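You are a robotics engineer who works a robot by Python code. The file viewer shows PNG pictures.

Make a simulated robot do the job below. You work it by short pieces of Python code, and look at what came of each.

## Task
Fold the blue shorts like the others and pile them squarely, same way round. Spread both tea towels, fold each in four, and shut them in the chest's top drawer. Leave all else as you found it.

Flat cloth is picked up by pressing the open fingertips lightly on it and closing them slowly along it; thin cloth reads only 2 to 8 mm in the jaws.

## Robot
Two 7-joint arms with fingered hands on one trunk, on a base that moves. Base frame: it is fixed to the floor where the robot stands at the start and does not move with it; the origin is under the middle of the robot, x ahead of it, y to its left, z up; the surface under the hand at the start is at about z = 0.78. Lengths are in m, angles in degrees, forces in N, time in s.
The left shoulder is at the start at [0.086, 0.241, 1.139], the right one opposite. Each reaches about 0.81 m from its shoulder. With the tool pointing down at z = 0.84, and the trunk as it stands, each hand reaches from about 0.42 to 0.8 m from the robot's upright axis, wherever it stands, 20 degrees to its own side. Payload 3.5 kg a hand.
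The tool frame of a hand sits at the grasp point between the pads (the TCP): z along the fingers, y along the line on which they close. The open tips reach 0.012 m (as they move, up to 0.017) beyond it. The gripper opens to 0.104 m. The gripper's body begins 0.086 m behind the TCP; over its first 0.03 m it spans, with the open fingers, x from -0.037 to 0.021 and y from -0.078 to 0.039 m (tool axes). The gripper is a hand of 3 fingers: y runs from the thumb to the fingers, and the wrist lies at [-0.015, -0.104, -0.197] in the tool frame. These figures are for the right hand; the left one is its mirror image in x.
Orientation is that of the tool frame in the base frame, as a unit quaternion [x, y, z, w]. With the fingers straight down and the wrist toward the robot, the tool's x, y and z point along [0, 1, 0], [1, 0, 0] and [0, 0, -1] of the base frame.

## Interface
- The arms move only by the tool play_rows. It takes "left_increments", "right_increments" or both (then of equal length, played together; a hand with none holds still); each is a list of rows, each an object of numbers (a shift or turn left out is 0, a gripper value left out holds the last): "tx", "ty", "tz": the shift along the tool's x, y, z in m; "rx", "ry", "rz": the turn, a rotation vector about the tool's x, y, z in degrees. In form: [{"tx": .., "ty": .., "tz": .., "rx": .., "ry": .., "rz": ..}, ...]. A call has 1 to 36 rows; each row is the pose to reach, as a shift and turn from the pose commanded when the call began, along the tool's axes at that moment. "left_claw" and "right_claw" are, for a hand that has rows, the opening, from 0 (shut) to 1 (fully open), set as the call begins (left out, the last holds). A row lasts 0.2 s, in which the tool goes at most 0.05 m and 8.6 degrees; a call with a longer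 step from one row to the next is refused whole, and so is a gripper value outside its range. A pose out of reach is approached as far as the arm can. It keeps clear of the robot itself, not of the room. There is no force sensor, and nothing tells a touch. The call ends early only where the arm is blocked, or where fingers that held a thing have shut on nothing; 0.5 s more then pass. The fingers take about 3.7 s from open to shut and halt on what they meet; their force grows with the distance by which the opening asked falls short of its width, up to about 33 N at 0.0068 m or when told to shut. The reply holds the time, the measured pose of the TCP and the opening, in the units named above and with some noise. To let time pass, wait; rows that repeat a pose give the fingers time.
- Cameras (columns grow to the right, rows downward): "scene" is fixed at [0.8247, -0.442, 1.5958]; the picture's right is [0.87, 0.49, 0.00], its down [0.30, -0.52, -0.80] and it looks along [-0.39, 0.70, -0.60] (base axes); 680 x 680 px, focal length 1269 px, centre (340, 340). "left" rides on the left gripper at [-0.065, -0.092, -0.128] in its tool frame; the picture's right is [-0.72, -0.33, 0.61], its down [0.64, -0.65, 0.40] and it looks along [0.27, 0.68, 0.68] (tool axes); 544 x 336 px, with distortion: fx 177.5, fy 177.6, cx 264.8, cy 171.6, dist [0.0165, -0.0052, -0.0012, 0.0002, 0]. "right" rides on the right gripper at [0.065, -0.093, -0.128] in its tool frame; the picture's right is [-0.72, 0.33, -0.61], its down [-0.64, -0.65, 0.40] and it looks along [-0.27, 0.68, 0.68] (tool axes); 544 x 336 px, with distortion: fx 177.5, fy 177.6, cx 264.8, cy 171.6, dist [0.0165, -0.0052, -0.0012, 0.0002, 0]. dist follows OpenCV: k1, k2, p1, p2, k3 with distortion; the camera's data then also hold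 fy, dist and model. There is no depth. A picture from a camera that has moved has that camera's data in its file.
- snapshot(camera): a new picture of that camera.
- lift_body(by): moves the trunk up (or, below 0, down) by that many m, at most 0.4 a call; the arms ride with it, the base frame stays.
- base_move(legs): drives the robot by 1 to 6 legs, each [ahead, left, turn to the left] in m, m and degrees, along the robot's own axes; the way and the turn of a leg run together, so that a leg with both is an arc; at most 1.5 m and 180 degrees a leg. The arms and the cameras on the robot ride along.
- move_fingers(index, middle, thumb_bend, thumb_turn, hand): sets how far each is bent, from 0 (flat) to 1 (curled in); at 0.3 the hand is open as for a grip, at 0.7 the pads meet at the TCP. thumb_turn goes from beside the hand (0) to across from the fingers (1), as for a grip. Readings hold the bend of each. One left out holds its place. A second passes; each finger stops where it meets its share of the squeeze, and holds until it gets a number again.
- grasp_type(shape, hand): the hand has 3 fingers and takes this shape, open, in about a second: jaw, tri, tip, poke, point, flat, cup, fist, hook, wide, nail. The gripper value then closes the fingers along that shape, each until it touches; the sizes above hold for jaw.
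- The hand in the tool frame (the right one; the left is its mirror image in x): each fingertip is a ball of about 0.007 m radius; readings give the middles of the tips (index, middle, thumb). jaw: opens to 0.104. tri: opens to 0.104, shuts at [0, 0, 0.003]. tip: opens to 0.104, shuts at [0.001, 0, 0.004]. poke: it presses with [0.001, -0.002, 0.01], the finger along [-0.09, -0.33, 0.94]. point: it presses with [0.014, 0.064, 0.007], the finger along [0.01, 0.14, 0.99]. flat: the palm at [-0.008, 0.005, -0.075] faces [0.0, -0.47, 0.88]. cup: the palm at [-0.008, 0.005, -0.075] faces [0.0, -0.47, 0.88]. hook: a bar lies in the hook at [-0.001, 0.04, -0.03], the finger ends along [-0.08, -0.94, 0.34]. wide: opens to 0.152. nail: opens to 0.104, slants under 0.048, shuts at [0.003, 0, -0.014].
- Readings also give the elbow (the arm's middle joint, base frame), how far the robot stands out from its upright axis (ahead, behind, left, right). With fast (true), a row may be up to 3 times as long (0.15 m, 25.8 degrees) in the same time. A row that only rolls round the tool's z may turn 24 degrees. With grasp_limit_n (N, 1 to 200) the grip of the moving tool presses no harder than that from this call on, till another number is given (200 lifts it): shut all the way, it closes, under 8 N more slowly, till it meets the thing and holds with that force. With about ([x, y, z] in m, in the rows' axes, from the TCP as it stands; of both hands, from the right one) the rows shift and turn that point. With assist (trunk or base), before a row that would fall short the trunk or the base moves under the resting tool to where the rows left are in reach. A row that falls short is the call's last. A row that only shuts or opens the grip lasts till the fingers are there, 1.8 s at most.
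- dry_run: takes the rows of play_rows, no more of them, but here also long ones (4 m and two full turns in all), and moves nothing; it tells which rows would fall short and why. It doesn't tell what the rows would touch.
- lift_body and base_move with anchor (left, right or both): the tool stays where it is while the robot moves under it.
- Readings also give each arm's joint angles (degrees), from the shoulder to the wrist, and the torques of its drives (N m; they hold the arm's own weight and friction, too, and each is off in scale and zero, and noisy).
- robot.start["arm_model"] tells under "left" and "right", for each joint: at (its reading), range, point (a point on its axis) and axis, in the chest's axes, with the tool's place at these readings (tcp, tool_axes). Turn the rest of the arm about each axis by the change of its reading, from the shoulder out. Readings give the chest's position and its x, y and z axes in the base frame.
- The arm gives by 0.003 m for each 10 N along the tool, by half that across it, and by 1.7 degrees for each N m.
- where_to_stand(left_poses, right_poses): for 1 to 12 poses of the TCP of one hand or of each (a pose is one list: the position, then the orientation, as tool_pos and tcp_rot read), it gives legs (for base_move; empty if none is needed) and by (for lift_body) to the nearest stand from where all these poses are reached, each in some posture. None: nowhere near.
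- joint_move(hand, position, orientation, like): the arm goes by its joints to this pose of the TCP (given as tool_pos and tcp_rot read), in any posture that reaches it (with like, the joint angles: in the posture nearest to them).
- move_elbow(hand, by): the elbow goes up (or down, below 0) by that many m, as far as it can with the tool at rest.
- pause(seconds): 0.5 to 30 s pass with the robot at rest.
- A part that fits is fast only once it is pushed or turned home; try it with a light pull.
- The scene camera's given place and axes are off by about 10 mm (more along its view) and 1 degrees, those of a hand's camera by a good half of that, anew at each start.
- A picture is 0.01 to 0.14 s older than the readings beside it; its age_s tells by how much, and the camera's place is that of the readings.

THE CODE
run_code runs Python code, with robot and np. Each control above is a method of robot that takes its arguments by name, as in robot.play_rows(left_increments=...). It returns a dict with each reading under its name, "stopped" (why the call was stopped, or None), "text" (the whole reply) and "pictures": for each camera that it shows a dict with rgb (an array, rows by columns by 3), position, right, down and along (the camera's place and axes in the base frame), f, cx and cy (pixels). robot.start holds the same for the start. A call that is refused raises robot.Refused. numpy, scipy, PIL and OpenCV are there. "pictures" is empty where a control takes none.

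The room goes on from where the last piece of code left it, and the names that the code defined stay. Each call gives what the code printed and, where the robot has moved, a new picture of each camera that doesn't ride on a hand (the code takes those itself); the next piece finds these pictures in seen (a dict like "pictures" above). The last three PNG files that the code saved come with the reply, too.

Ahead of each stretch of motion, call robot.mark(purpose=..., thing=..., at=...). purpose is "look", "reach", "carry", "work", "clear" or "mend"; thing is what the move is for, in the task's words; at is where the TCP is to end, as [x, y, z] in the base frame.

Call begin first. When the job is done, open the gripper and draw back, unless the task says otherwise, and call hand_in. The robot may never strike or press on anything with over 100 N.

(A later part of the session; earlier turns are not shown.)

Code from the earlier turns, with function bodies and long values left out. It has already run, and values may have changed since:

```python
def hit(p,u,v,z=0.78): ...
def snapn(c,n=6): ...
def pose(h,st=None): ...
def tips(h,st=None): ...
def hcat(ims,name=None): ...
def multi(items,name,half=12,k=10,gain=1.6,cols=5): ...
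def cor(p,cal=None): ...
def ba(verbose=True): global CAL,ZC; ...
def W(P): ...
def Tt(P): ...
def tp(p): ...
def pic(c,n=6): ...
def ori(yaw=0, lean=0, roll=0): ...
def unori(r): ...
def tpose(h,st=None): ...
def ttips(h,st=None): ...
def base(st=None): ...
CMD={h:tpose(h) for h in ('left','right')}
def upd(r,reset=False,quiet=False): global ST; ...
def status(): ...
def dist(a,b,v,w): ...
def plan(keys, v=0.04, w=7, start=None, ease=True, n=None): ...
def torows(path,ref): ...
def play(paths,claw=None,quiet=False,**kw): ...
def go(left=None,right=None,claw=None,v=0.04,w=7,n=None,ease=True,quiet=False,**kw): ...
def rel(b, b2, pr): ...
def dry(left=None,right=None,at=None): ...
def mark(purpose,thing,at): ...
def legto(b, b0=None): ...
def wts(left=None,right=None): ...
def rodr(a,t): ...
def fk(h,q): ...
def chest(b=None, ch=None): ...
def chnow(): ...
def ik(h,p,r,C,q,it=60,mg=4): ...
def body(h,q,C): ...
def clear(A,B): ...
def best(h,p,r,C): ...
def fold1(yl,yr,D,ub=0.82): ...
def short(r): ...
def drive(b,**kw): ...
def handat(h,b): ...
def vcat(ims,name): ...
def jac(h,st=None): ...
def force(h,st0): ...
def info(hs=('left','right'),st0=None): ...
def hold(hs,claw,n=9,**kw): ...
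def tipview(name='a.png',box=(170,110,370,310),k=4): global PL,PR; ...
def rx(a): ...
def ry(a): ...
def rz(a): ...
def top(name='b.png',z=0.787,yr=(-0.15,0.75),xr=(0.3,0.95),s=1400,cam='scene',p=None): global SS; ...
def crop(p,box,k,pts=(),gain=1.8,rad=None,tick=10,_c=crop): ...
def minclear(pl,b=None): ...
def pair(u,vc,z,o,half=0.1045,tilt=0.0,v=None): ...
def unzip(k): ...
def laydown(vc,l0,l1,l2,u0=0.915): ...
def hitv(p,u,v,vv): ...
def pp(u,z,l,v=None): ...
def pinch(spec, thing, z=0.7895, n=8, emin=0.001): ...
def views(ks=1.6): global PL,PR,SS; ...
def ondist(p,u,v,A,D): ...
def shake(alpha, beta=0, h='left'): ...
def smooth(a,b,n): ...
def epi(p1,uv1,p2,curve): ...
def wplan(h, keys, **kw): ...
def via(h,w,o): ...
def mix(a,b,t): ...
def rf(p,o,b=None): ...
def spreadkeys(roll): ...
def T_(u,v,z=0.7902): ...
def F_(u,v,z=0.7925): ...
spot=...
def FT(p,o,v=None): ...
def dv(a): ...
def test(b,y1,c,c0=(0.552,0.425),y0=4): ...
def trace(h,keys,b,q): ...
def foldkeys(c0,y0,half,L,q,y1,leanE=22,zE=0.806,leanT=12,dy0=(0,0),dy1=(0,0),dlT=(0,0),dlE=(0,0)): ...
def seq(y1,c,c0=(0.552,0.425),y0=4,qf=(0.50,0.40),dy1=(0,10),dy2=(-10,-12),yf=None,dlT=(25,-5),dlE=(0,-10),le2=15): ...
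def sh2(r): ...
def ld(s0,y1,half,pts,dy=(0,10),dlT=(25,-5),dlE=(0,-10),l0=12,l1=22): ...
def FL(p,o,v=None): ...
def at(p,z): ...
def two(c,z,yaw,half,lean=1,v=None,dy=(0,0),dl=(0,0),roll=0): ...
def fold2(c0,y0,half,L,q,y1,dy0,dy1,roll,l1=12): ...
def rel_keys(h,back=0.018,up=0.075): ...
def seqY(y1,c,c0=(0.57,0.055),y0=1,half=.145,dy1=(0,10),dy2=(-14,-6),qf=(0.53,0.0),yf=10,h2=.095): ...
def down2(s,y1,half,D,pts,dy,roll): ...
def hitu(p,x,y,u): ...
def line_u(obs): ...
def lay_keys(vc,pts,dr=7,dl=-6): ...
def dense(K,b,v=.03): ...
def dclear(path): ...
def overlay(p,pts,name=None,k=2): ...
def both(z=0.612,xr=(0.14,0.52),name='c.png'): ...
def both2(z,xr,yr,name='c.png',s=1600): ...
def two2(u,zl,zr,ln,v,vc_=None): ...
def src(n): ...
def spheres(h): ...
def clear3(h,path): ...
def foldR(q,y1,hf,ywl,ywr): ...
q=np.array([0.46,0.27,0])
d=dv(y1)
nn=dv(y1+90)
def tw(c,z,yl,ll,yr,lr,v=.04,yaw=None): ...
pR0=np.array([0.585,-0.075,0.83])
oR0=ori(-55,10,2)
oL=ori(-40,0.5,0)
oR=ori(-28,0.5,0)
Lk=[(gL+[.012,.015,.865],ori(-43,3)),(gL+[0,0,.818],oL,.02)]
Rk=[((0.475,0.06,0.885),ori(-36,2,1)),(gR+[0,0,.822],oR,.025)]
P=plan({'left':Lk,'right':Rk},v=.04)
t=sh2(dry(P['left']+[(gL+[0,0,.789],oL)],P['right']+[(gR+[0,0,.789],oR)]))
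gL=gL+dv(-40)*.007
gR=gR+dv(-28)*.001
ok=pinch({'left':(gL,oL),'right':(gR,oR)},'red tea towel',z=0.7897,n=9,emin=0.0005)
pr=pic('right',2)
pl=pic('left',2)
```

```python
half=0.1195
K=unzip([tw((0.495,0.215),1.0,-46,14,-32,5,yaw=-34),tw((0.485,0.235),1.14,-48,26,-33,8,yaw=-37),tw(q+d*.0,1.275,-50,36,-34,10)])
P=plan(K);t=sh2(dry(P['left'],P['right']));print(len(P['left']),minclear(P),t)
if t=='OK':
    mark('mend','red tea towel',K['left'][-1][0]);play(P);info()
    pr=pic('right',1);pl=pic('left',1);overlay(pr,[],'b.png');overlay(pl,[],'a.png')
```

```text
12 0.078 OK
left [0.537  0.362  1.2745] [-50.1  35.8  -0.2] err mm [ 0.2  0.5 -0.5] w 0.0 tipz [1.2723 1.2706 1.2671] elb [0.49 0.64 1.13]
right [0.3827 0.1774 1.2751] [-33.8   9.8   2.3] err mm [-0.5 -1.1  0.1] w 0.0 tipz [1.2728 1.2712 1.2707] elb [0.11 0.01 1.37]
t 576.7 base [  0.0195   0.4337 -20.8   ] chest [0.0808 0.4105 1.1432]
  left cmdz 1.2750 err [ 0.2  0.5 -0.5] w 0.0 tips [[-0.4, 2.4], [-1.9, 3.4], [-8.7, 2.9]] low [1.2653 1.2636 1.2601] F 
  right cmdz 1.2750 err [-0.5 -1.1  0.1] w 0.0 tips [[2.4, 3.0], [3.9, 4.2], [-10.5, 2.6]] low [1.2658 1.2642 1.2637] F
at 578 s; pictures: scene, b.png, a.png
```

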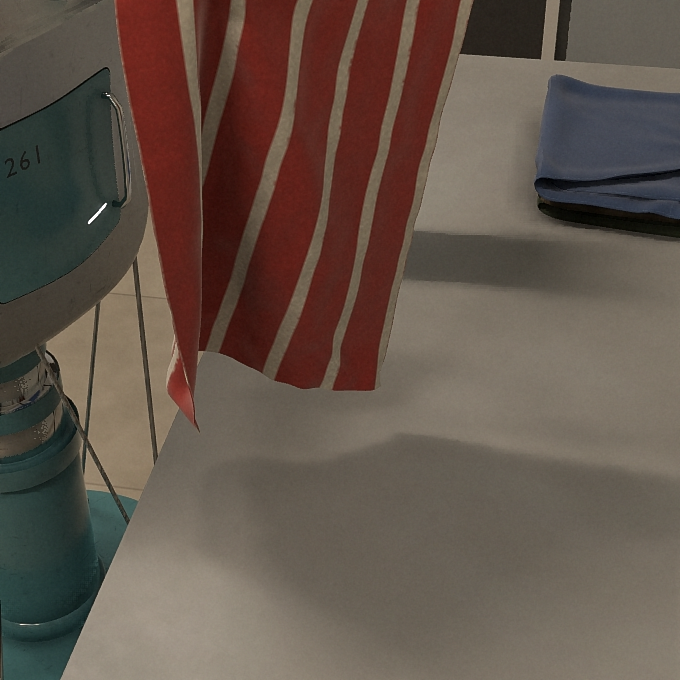

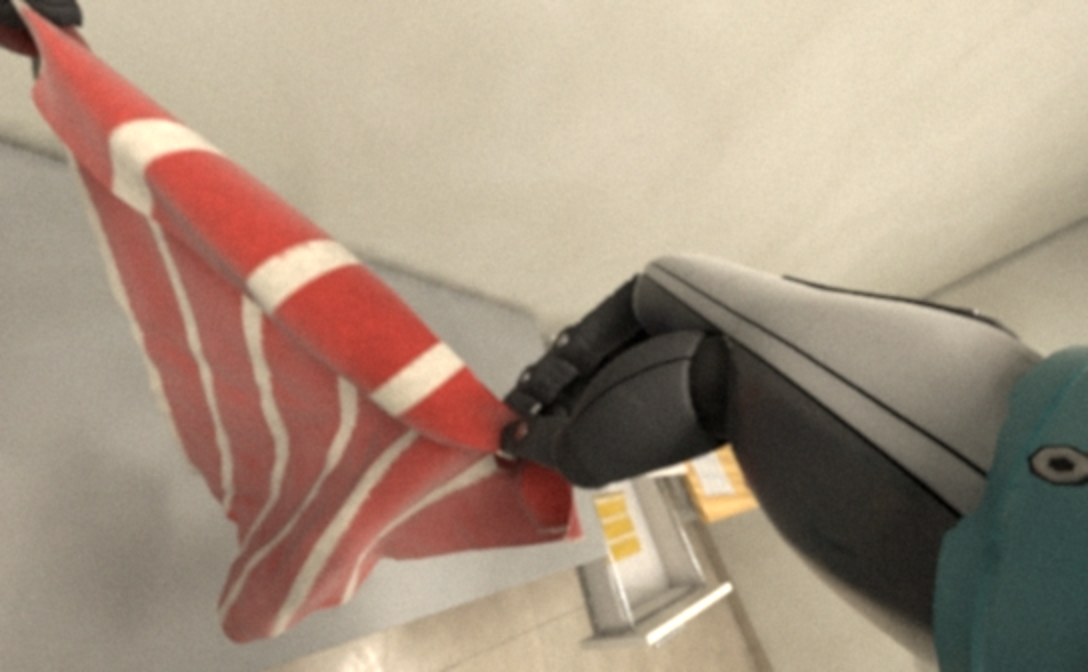

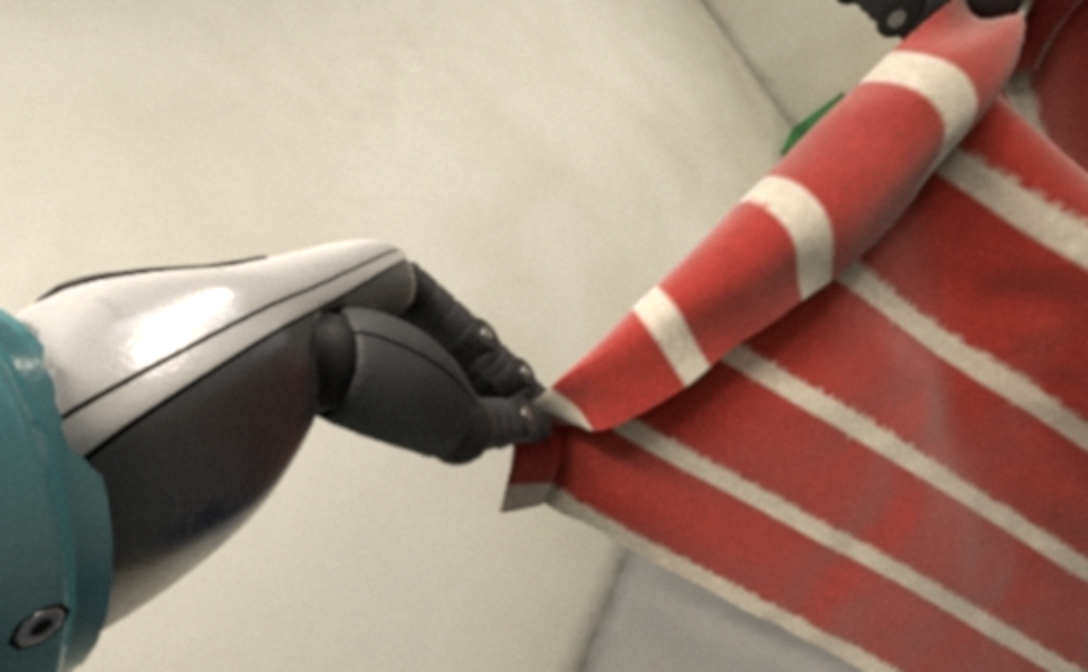

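```python
K=unzip([tw(q+d*.01,1.235,-50,36,-34,10,v=.022),tw(q+d*.08,1.195,-48,36,-35,11,v=.03),tw(q+d*.17,1.115,-46,35,-36,13,v=.035),tw(q+d*.265,1.0,-44,32,-38,16,v=.035)])
P=plan(K);t=sh2(dry(P['left'],P['right']));print(len(P['left']),minclear(P),t)
if t=='OK':
    mark('work','red tea towel',K['right'][-1][0]);play(P);info()
    pr=pic('right',2);pl=pic('left',2);overlay(pr,[],'b.png');overlay(pl,[],'c.png');top('a.png',yr=(-0.05,0.55),xr=(0.28,0.8),s=1500,z=.782);
```

```text
14 0.086 OK
left [0.74   0.1917 0.9994] [-44.1  32.2   0.1] err mm [ 0.2  0.5 -0.6] w 0.0 tipz [0.9971 0.9955 0.9923] elb [0.45 0.55 1.02]
right [0.5864 0.0074 0.9998] [-38.   16.    2.3] err mm [ 0.2 -0.7 -0.2] w 0.0 tipz [0.9978 0.9964 0.9944] elb [ 0.21 -0.04  1.22]
t 584.6 base [  0.0195   0.4337 -20.8   ] chest [0.0816 0.4104 1.1406]
  left cmdz 1.0000 err [ 0.2  0.5 -0.6] w 0.0 tips [[-0.4, 2.4], [-1.9, 3.4], [-8.7, 2.9]] low [0.9901 0.9885 0.9853] F 
  right cmdz 1.0000 err [ 0.2 -0.7 -0.2] w 0.0 tips [[2.4, 3.0], [3.9, 4.2], [-10.5, 2.6]] low [0.9908 0.9894 0.9874] F
at 585 s; pictures: scene, b.png, c.png, a.png
```

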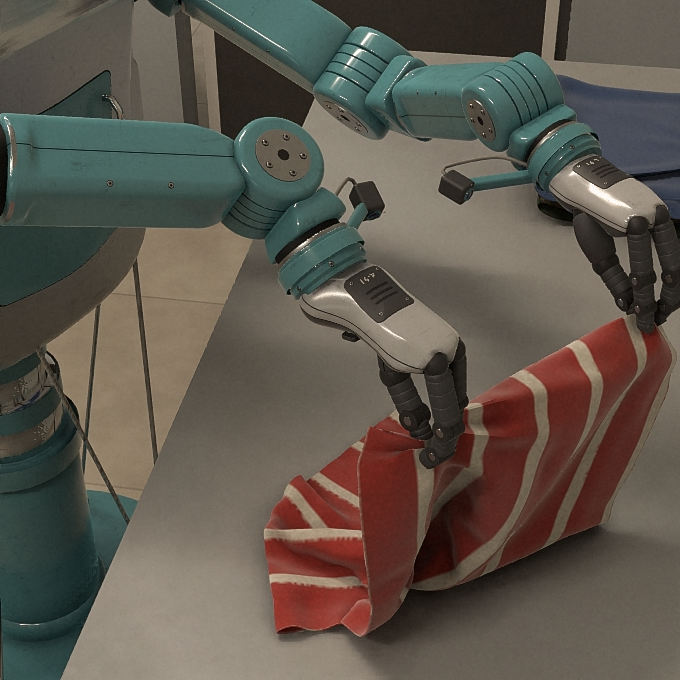

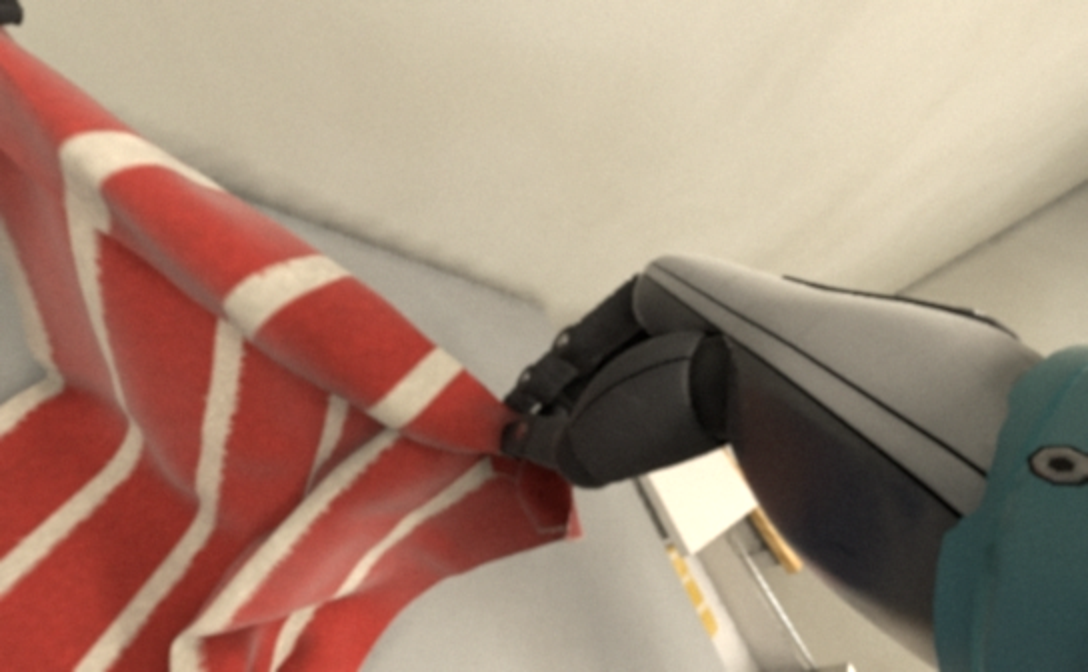

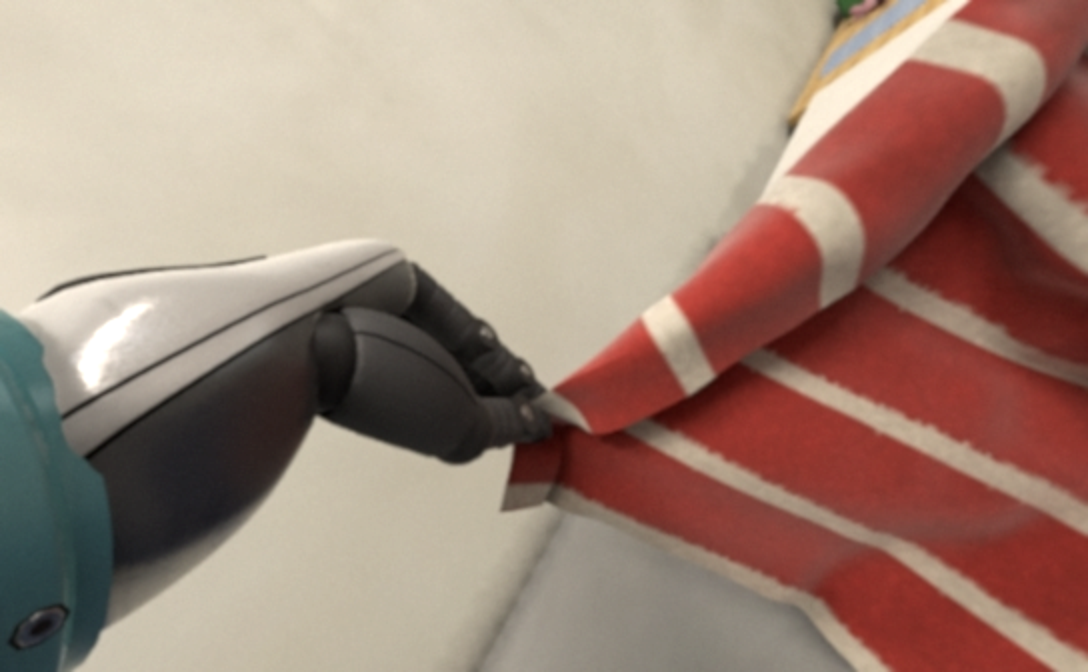

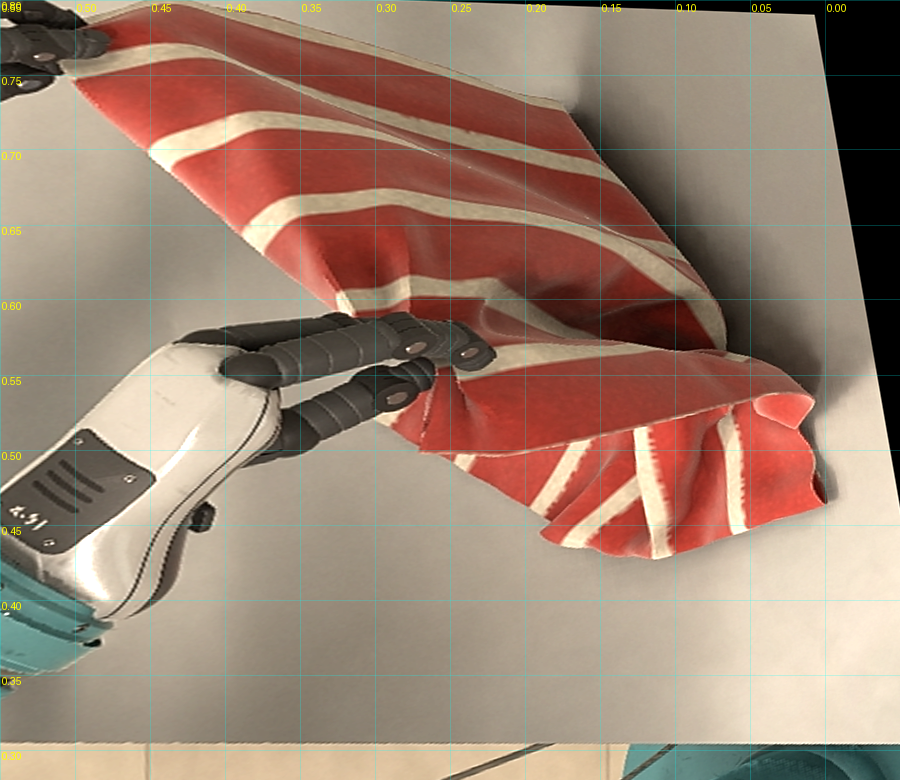

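```python
def tw(c,z,yl,ll,yr,lr,v=.04,yaw=None,rr=2,rl=0):
    n_=nn if yaw is None else dv(yaw+90);c=np.array([c[0],c[1],z])
    return ((c+n_*half,ori(yl,ll,rl),v),(c-n_*half,ori(yr,lr,rr),v))
half=0.1215
for rr in (-28,-20,-12):
    K=unzip([tw(q+d*.18,1.13,-46,35,-38,13,rr=rr*.4),tw(q+d*.08,1.23,-47,36,-38,11,rr=rr*.8),tw(q+d*.01,1.275,-48,36,-38,10,rr=rr,v=.025)])
    P=plan(K);t=sh2(dry(P['left'],P['right']));print(rr,len(P['left']),minclear(P),t)
    if t=='OK':break
if t=='OK':
    mark('mend','red tea towel',K['right'][-1][0]);play(P);info()
    pr=pic('right',1);pl=pic('left',1);overlay(pr,[],'b.png');overlay(pl,[],'a.png')
```

```text
-28 13 0.054 OK
left [0.5464 0.3573 1.2746] [-47.6  36.    0.3] err mm [ 0.6  0.6 -0.4] w 0.0 tipz [1.2724 1.2708 1.2671] elb [0.49 0.63 1.13]
right [0.3895 0.1694 1.2746] [-38.2   9.9 -27.8] err mm [-0.1 -1.1 -0.4] w 0.0 tipz [1.2696 1.2769 1.2707] elb [0.16 0.09 1.39]
t 588.1 base [  0.0195   0.4337 -20.8   ] chest [0.0809 0.4105 1.1428]
  left cmdz 1.2750 err [ 0.6  0.6 -0.4] w 0.0 tips [[-0.4, 2.4], [-1.9, 3.4], [-8.7, 2.9]] low [1.2654 1.2638 1.2601] F 
  right cmdz 1.2750 err [-0.1 -1.1 -0.4] w 0.0 tips [[2.4, 3.0], [3.9, 4.2], [-10.5, 2.6]] low [1.2626 1.2699 1.2637] F
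at 589 s; pictures: scene, b.png, a.png
```

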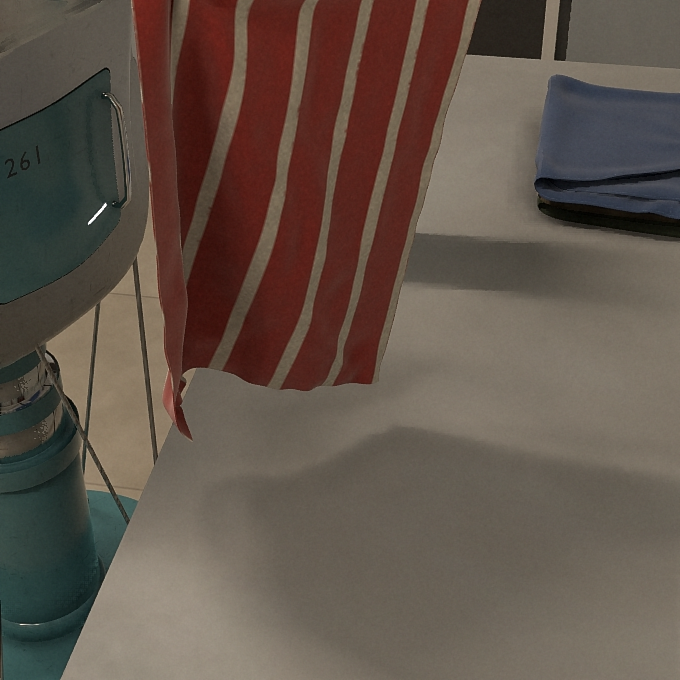

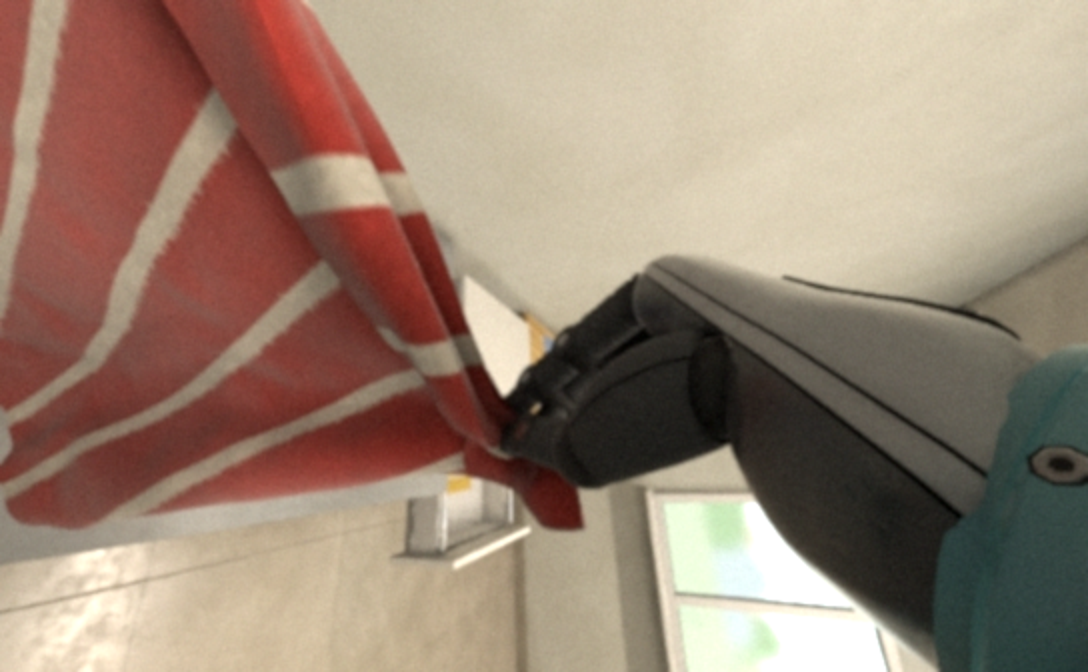

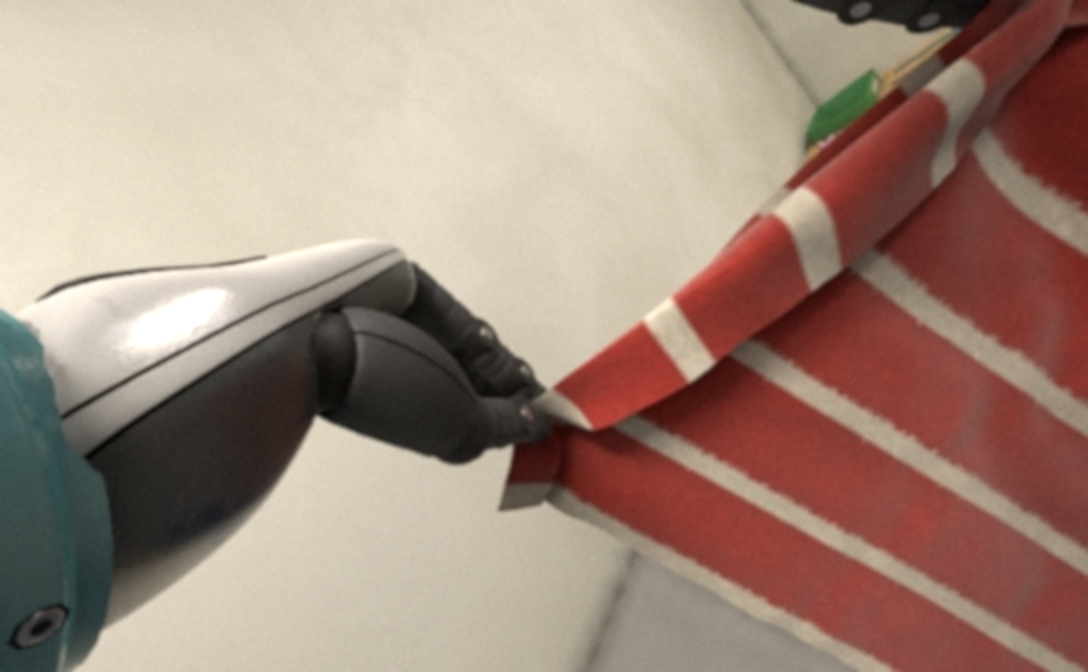

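```python
S=pic('scene',1);S_=tp(S)
for z in (0.82,0.84):
    print(z,[hit(S_,x,y,z)[:2].round(3).tolist() for x,y in [(378,383),(328,385),(275,388),(215,368),(183,372),(168,410),(191,437)]])
crop(S,(120,0,480,460),2,gain=1.9,tick=20).save('a.png');crop(S,(140,330,260,450),6,gain=2.2).save('b.png')
```

```text
0.82 [[0.504, 0.293], [0.456, 0.282], [0.405, 0.268], [0.339, 0.289], [0.309, 0.278], [0.311, 0.218], [0.343, 0.183]]
0.84 [[0.507, 0.268], [0.461, 0.257], [0.411, 0.244], [0.347, 0.265], [0.318, 0.253], [0.319, 0.195], [0.351, 0.161]]
at 590 s; pictures: a.png, b.png
```

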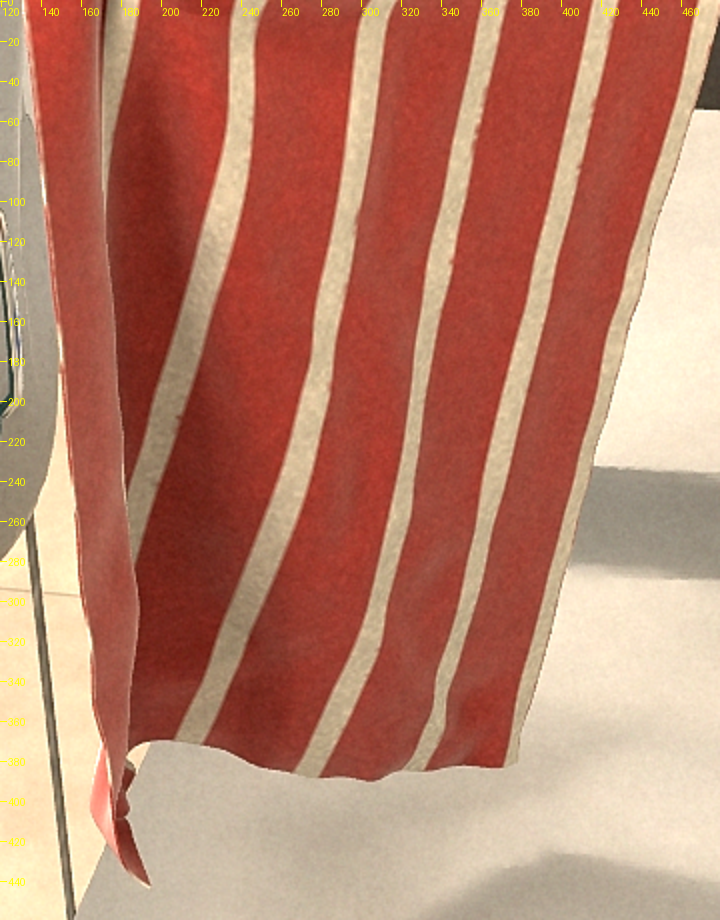

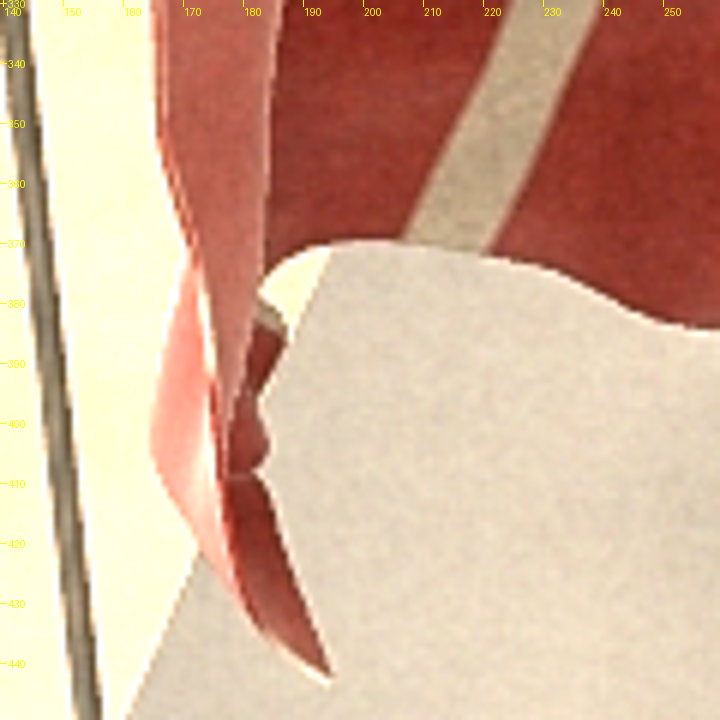

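```python
b=np.array([-0.275,0.29,-5.])
mark('mend','red tea towel',handat('left',b));drive(b)
b=base();y1=b[2];d=dv(y1);nn=dv(y1+90);c=np.r_[b[:2],0]+d*.465
K=unzip([tw(c+d*.008,1.16,y1-18,24,y1-8,8,rr=-16,yaw=y1-8),tw(c,1.0,y1-10,12,y1,4,rr=-8)])
P=plan(K,v=.035);t=sh2(dry(P['left'],P['right']));print(len(P['left']),minclear(P),t)
crop(pic('scene',1),(0,0,400,500),2,gain=1.9,tick=20).save('c.png')
if t=='OK':
    mark('mend','red tea towel',K['right'][-1][0]);play(P);info()
    pr=pic('right',1);pl=pic('left',1);overlay(pr,[],'b.png');overlay(pl,[],'a.png')
```

```text
left [0.2507 0.3568 1.2746] [-32.1  36.    0.3] err mm [0. 0. 0.] w 0.0 tipz [1.2724 1.2721 1.2671] elb [0.12 0.61 1.13]
right [0.15   0.1342 1.2747] [-22.6   9.8 -27.8] err mm [0. 0. 0.] w 0.0 tipz [1.2697 1.277  1.2708] elb [-0.05 -0.    1.39]
t 593.0 base [-0.2777  0.2876 -5.2   ] chest [-0.2119  0.2835  1.1428]
clock: 593.0
9 0.056 OK
left [0.196  0.366  0.9999] [-15.5  11.9  -0.1] err mm [-0.4 -0.5 -0.1] w 0.0 tipz [0.9961 0.9976 0.9957] elb [0.08 0.67 1.06]
right [0.1738 0.1242 0.9998] [-5.   4.3 -7.9] err mm [-0.5 -0.3 -0.2] w 0.0 tipz [0.9962 0.9975 0.9965] elb [ 0.01 -0.12  1.27]
t 596.5 base [-0.278   0.2875 -5.2   ] chest [-0.2124  0.2833  1.1429]
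  left cmdz 1.0000 err [-0.4 -0.5 -0.1] w 0.0 tips [[2.1, 4.3], [-1.5, 2.0], [-8.0, 2.6]] low [0.9891 0.9906 0.9887] F 
  right cmdz 1.0000 err [-0.5 -0.3 -0.2] w 0.0 tips [[2.4, 3.0], [3.9, 4.2], [-10.5, 2.6]] low [0.9892 0.9905 0.9895] F
at 598 s; pictures: scene, c.png, b.png, a.png
```

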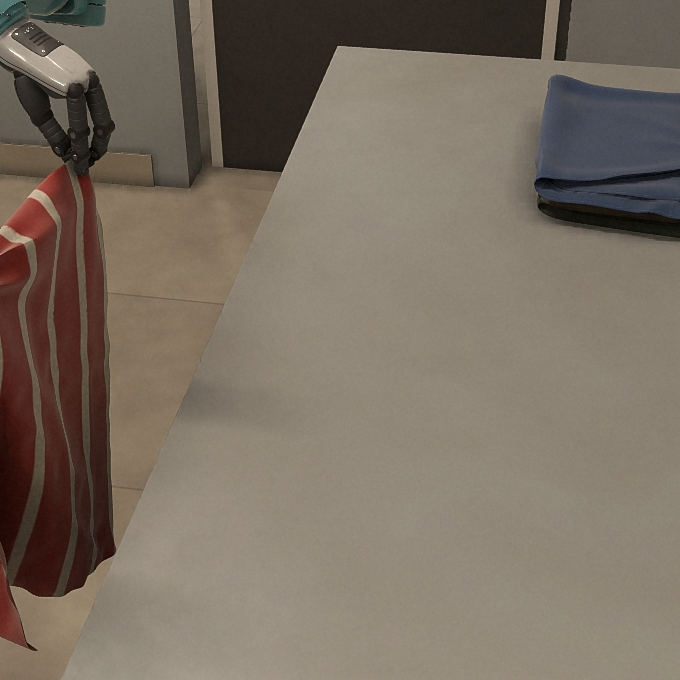

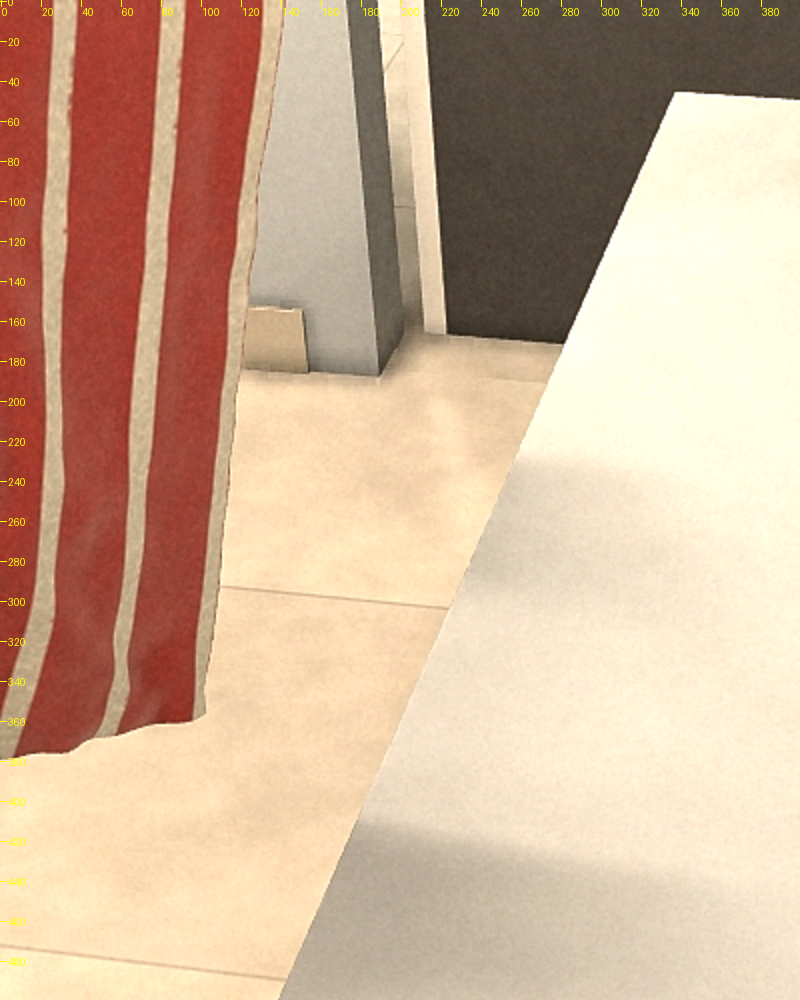

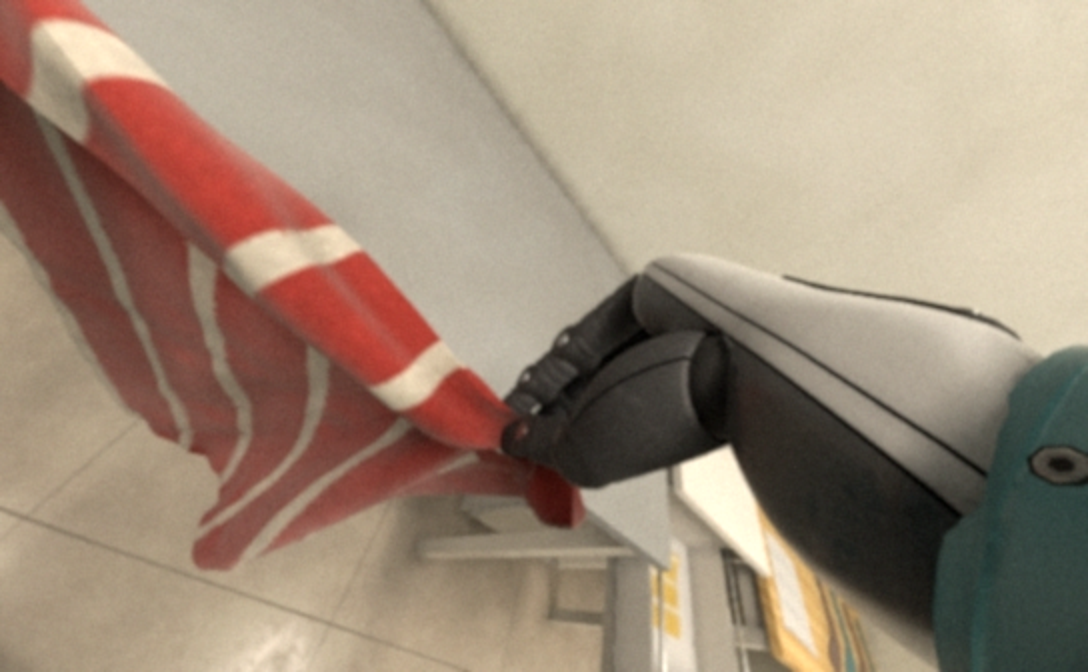

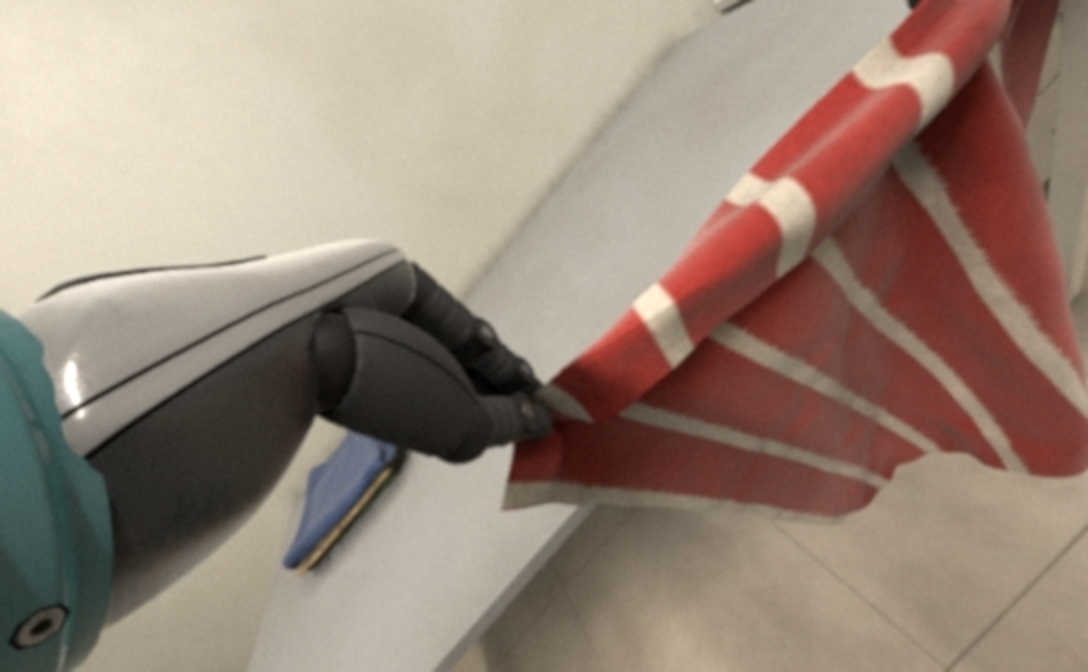

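```python
b=base()+np.r_[d[:2]*.235,0]
mark('work','red tea towel',handat('right',b));drive(b)
pr=pic('right',1);pl=pic('left',1);overlay(pr,[],'b.png');overlay(pl,[],'a.png')
```

```text
left [0.4322 0.3421 0.9997] [-15.3  11.9  -0.2] err mm [0. 0. 0.] w 0.0 tipz [0.9959 0.9974 0.9955] elb [0.32 0.65 1.06]
right [0.4099 0.1003 0.9992] [-5.1  3.9 -8.1] err mm [0. 0. 0.] w 0.0 tipz [0.9956 0.9969 0.9959] elb [ 0.24 -0.14  1.27]
t 600.1 base [-0.0422  0.2632 -5.4   ] chest [0.024  0.2606 1.1428]
clock: 600.1
at 601 s; pictures: scene, b.png, a.png
```

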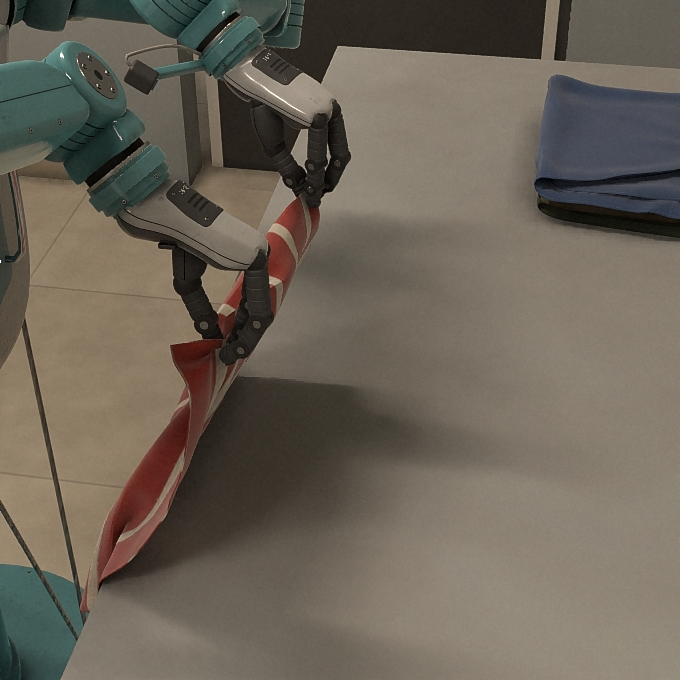

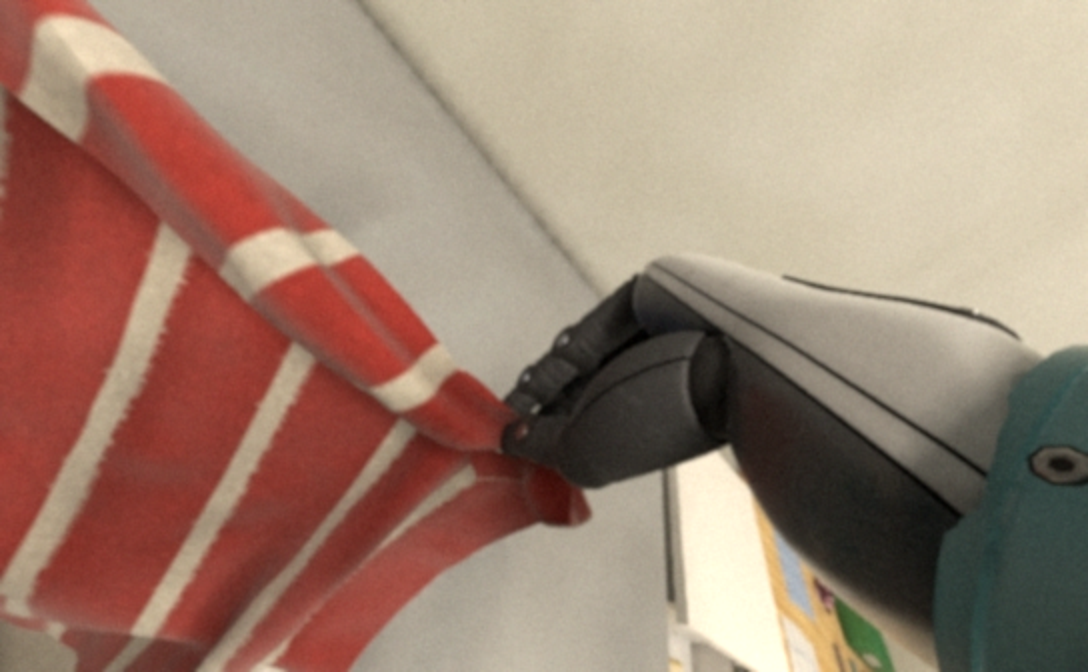

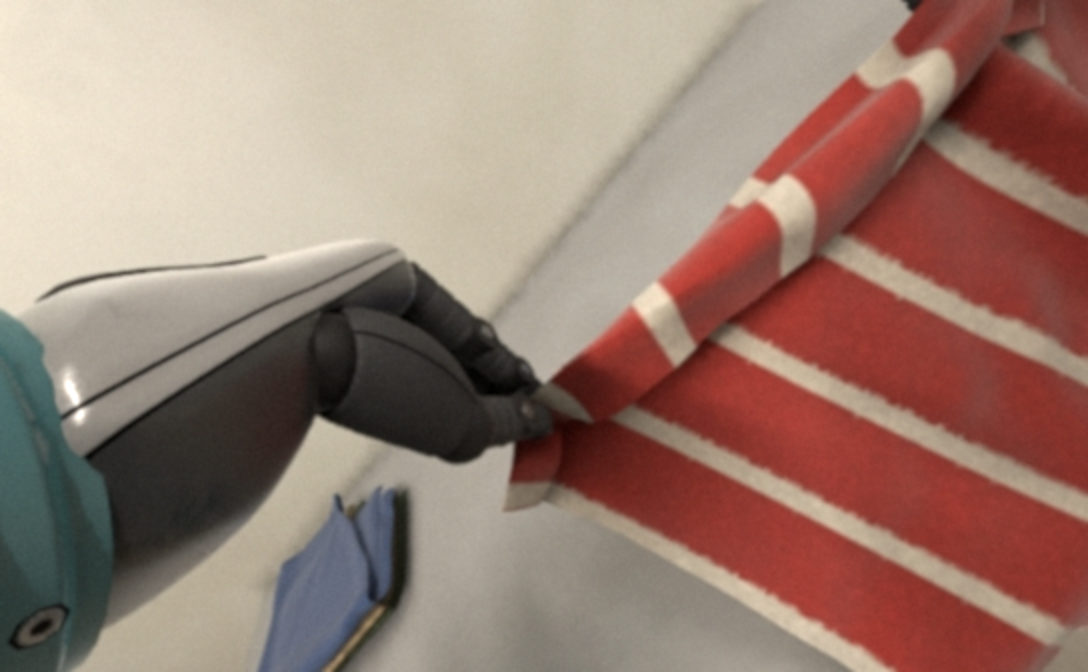

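```python
status(); info(); print(half, y1)
c=(CMD['left'][0]+CMD['right'][0])/2*[1,1,0];print(c)
K=unzip([tw(c+d*.07,0.945,y1-8,14,y1,7,rr=-8,v=.028),tw(c+d*.16,0.925,y1-6,18,y1,11,rr=-6,v=.028),tw(c+d*.26,0.925,y1-5,24,y1,15,rr=-5,v=.028)])
P=plan(K);t=sh2(dry(P['left'],P['right']));print(len(P['left']),minclear(P),t)
```

```text
left [0.4322 0.3421 0.9997] [-15.3  11.9  -0.2] err mm [0. 0. 0.] w 0.0 tipz [0.9959 0.9974 0.9955] elb [0.32 0.65 1.06]
right [0.4099 0.1003 0.9992] [-5.1  3.9 -8.1] err mm [0. 0. 0.] w 0.0 tipz [0.9956 0.9969 0.9959] elb [ 0.24 -0.14  1.27]
t 600.1 base [-0.0422  0.2632 -5.4   ] chest [0.024  0.2606 1.1428]
  left cmdz 0.9997 err [0. 0. 0.] w 0.0 tips [[2.1, 4.3], [-1.5, 2.0], [-8.0, 2.6]] low [0.9889 0.9904 0.9885] F 
  right cmdz 0.9992 err [0. 0. 0.] w 0.0 tips [[2.4, 3.0], [3.9, 4.2], [-10.5, 2.6]] low [0.9886 0.9899 0.9889] F 
0.1215 -5.199999999999999
[0.421  0.2212 0.    ]
12 0.067 OK
at 603 s; pictures: scene
```

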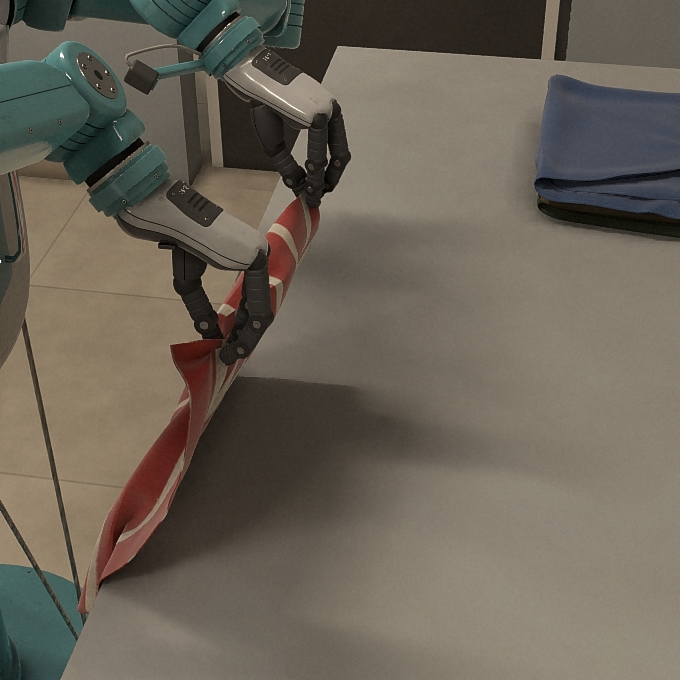

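```python
mark('work','red tea towel',K['right'][-1][0]);play(P);info()
pr=pic('right',2);pl=pic('left',2);overlay(pr,[],'b.png');overlay(pl,[],'c.png');top('a.png',yr=(-0.08,0.5),xr=(0.25,0.8),s=1500,z=.782);
```

```text
left [0.6911 0.3184 0.9255] [-10.1  24.    0.1] err mm [ 0.1 -0.2  0.5] w 0.0 tipz [0.9226 0.9231 0.9199] elb [0.34 0.57 1.03]
right [0.6688 0.0755 0.9253] [-5.1 15.2 -4.9] err mm [-0.2 -1.2  0.3] w 0.0 tipz [0.9226 0.9233 0.9201] elb [ 0.31 -0.08  1.18]
t 606.3 base [-0.0417  0.2632 -5.4   ] chest [0.0242 0.2604 1.1427]
  left cmdz 0.9250 err [ 0.1 -0.2  0.5] w 0.0 tips [[0.9, 3.6], [-1.5, 2.0], [-8.0, 2.6]] low [0.9156 0.9161 0.9129] F 
  right cmdz 0.9250 err [-0.2 -1.2  0.3] w 0.0 tips [[2.4, 3.0], [3.9, 4.2], [-10.5, 2.6]] low [0.9156 0.9163 0.9131] F
at 607 s; pictures: scene, b.png, c.png, a.png
```

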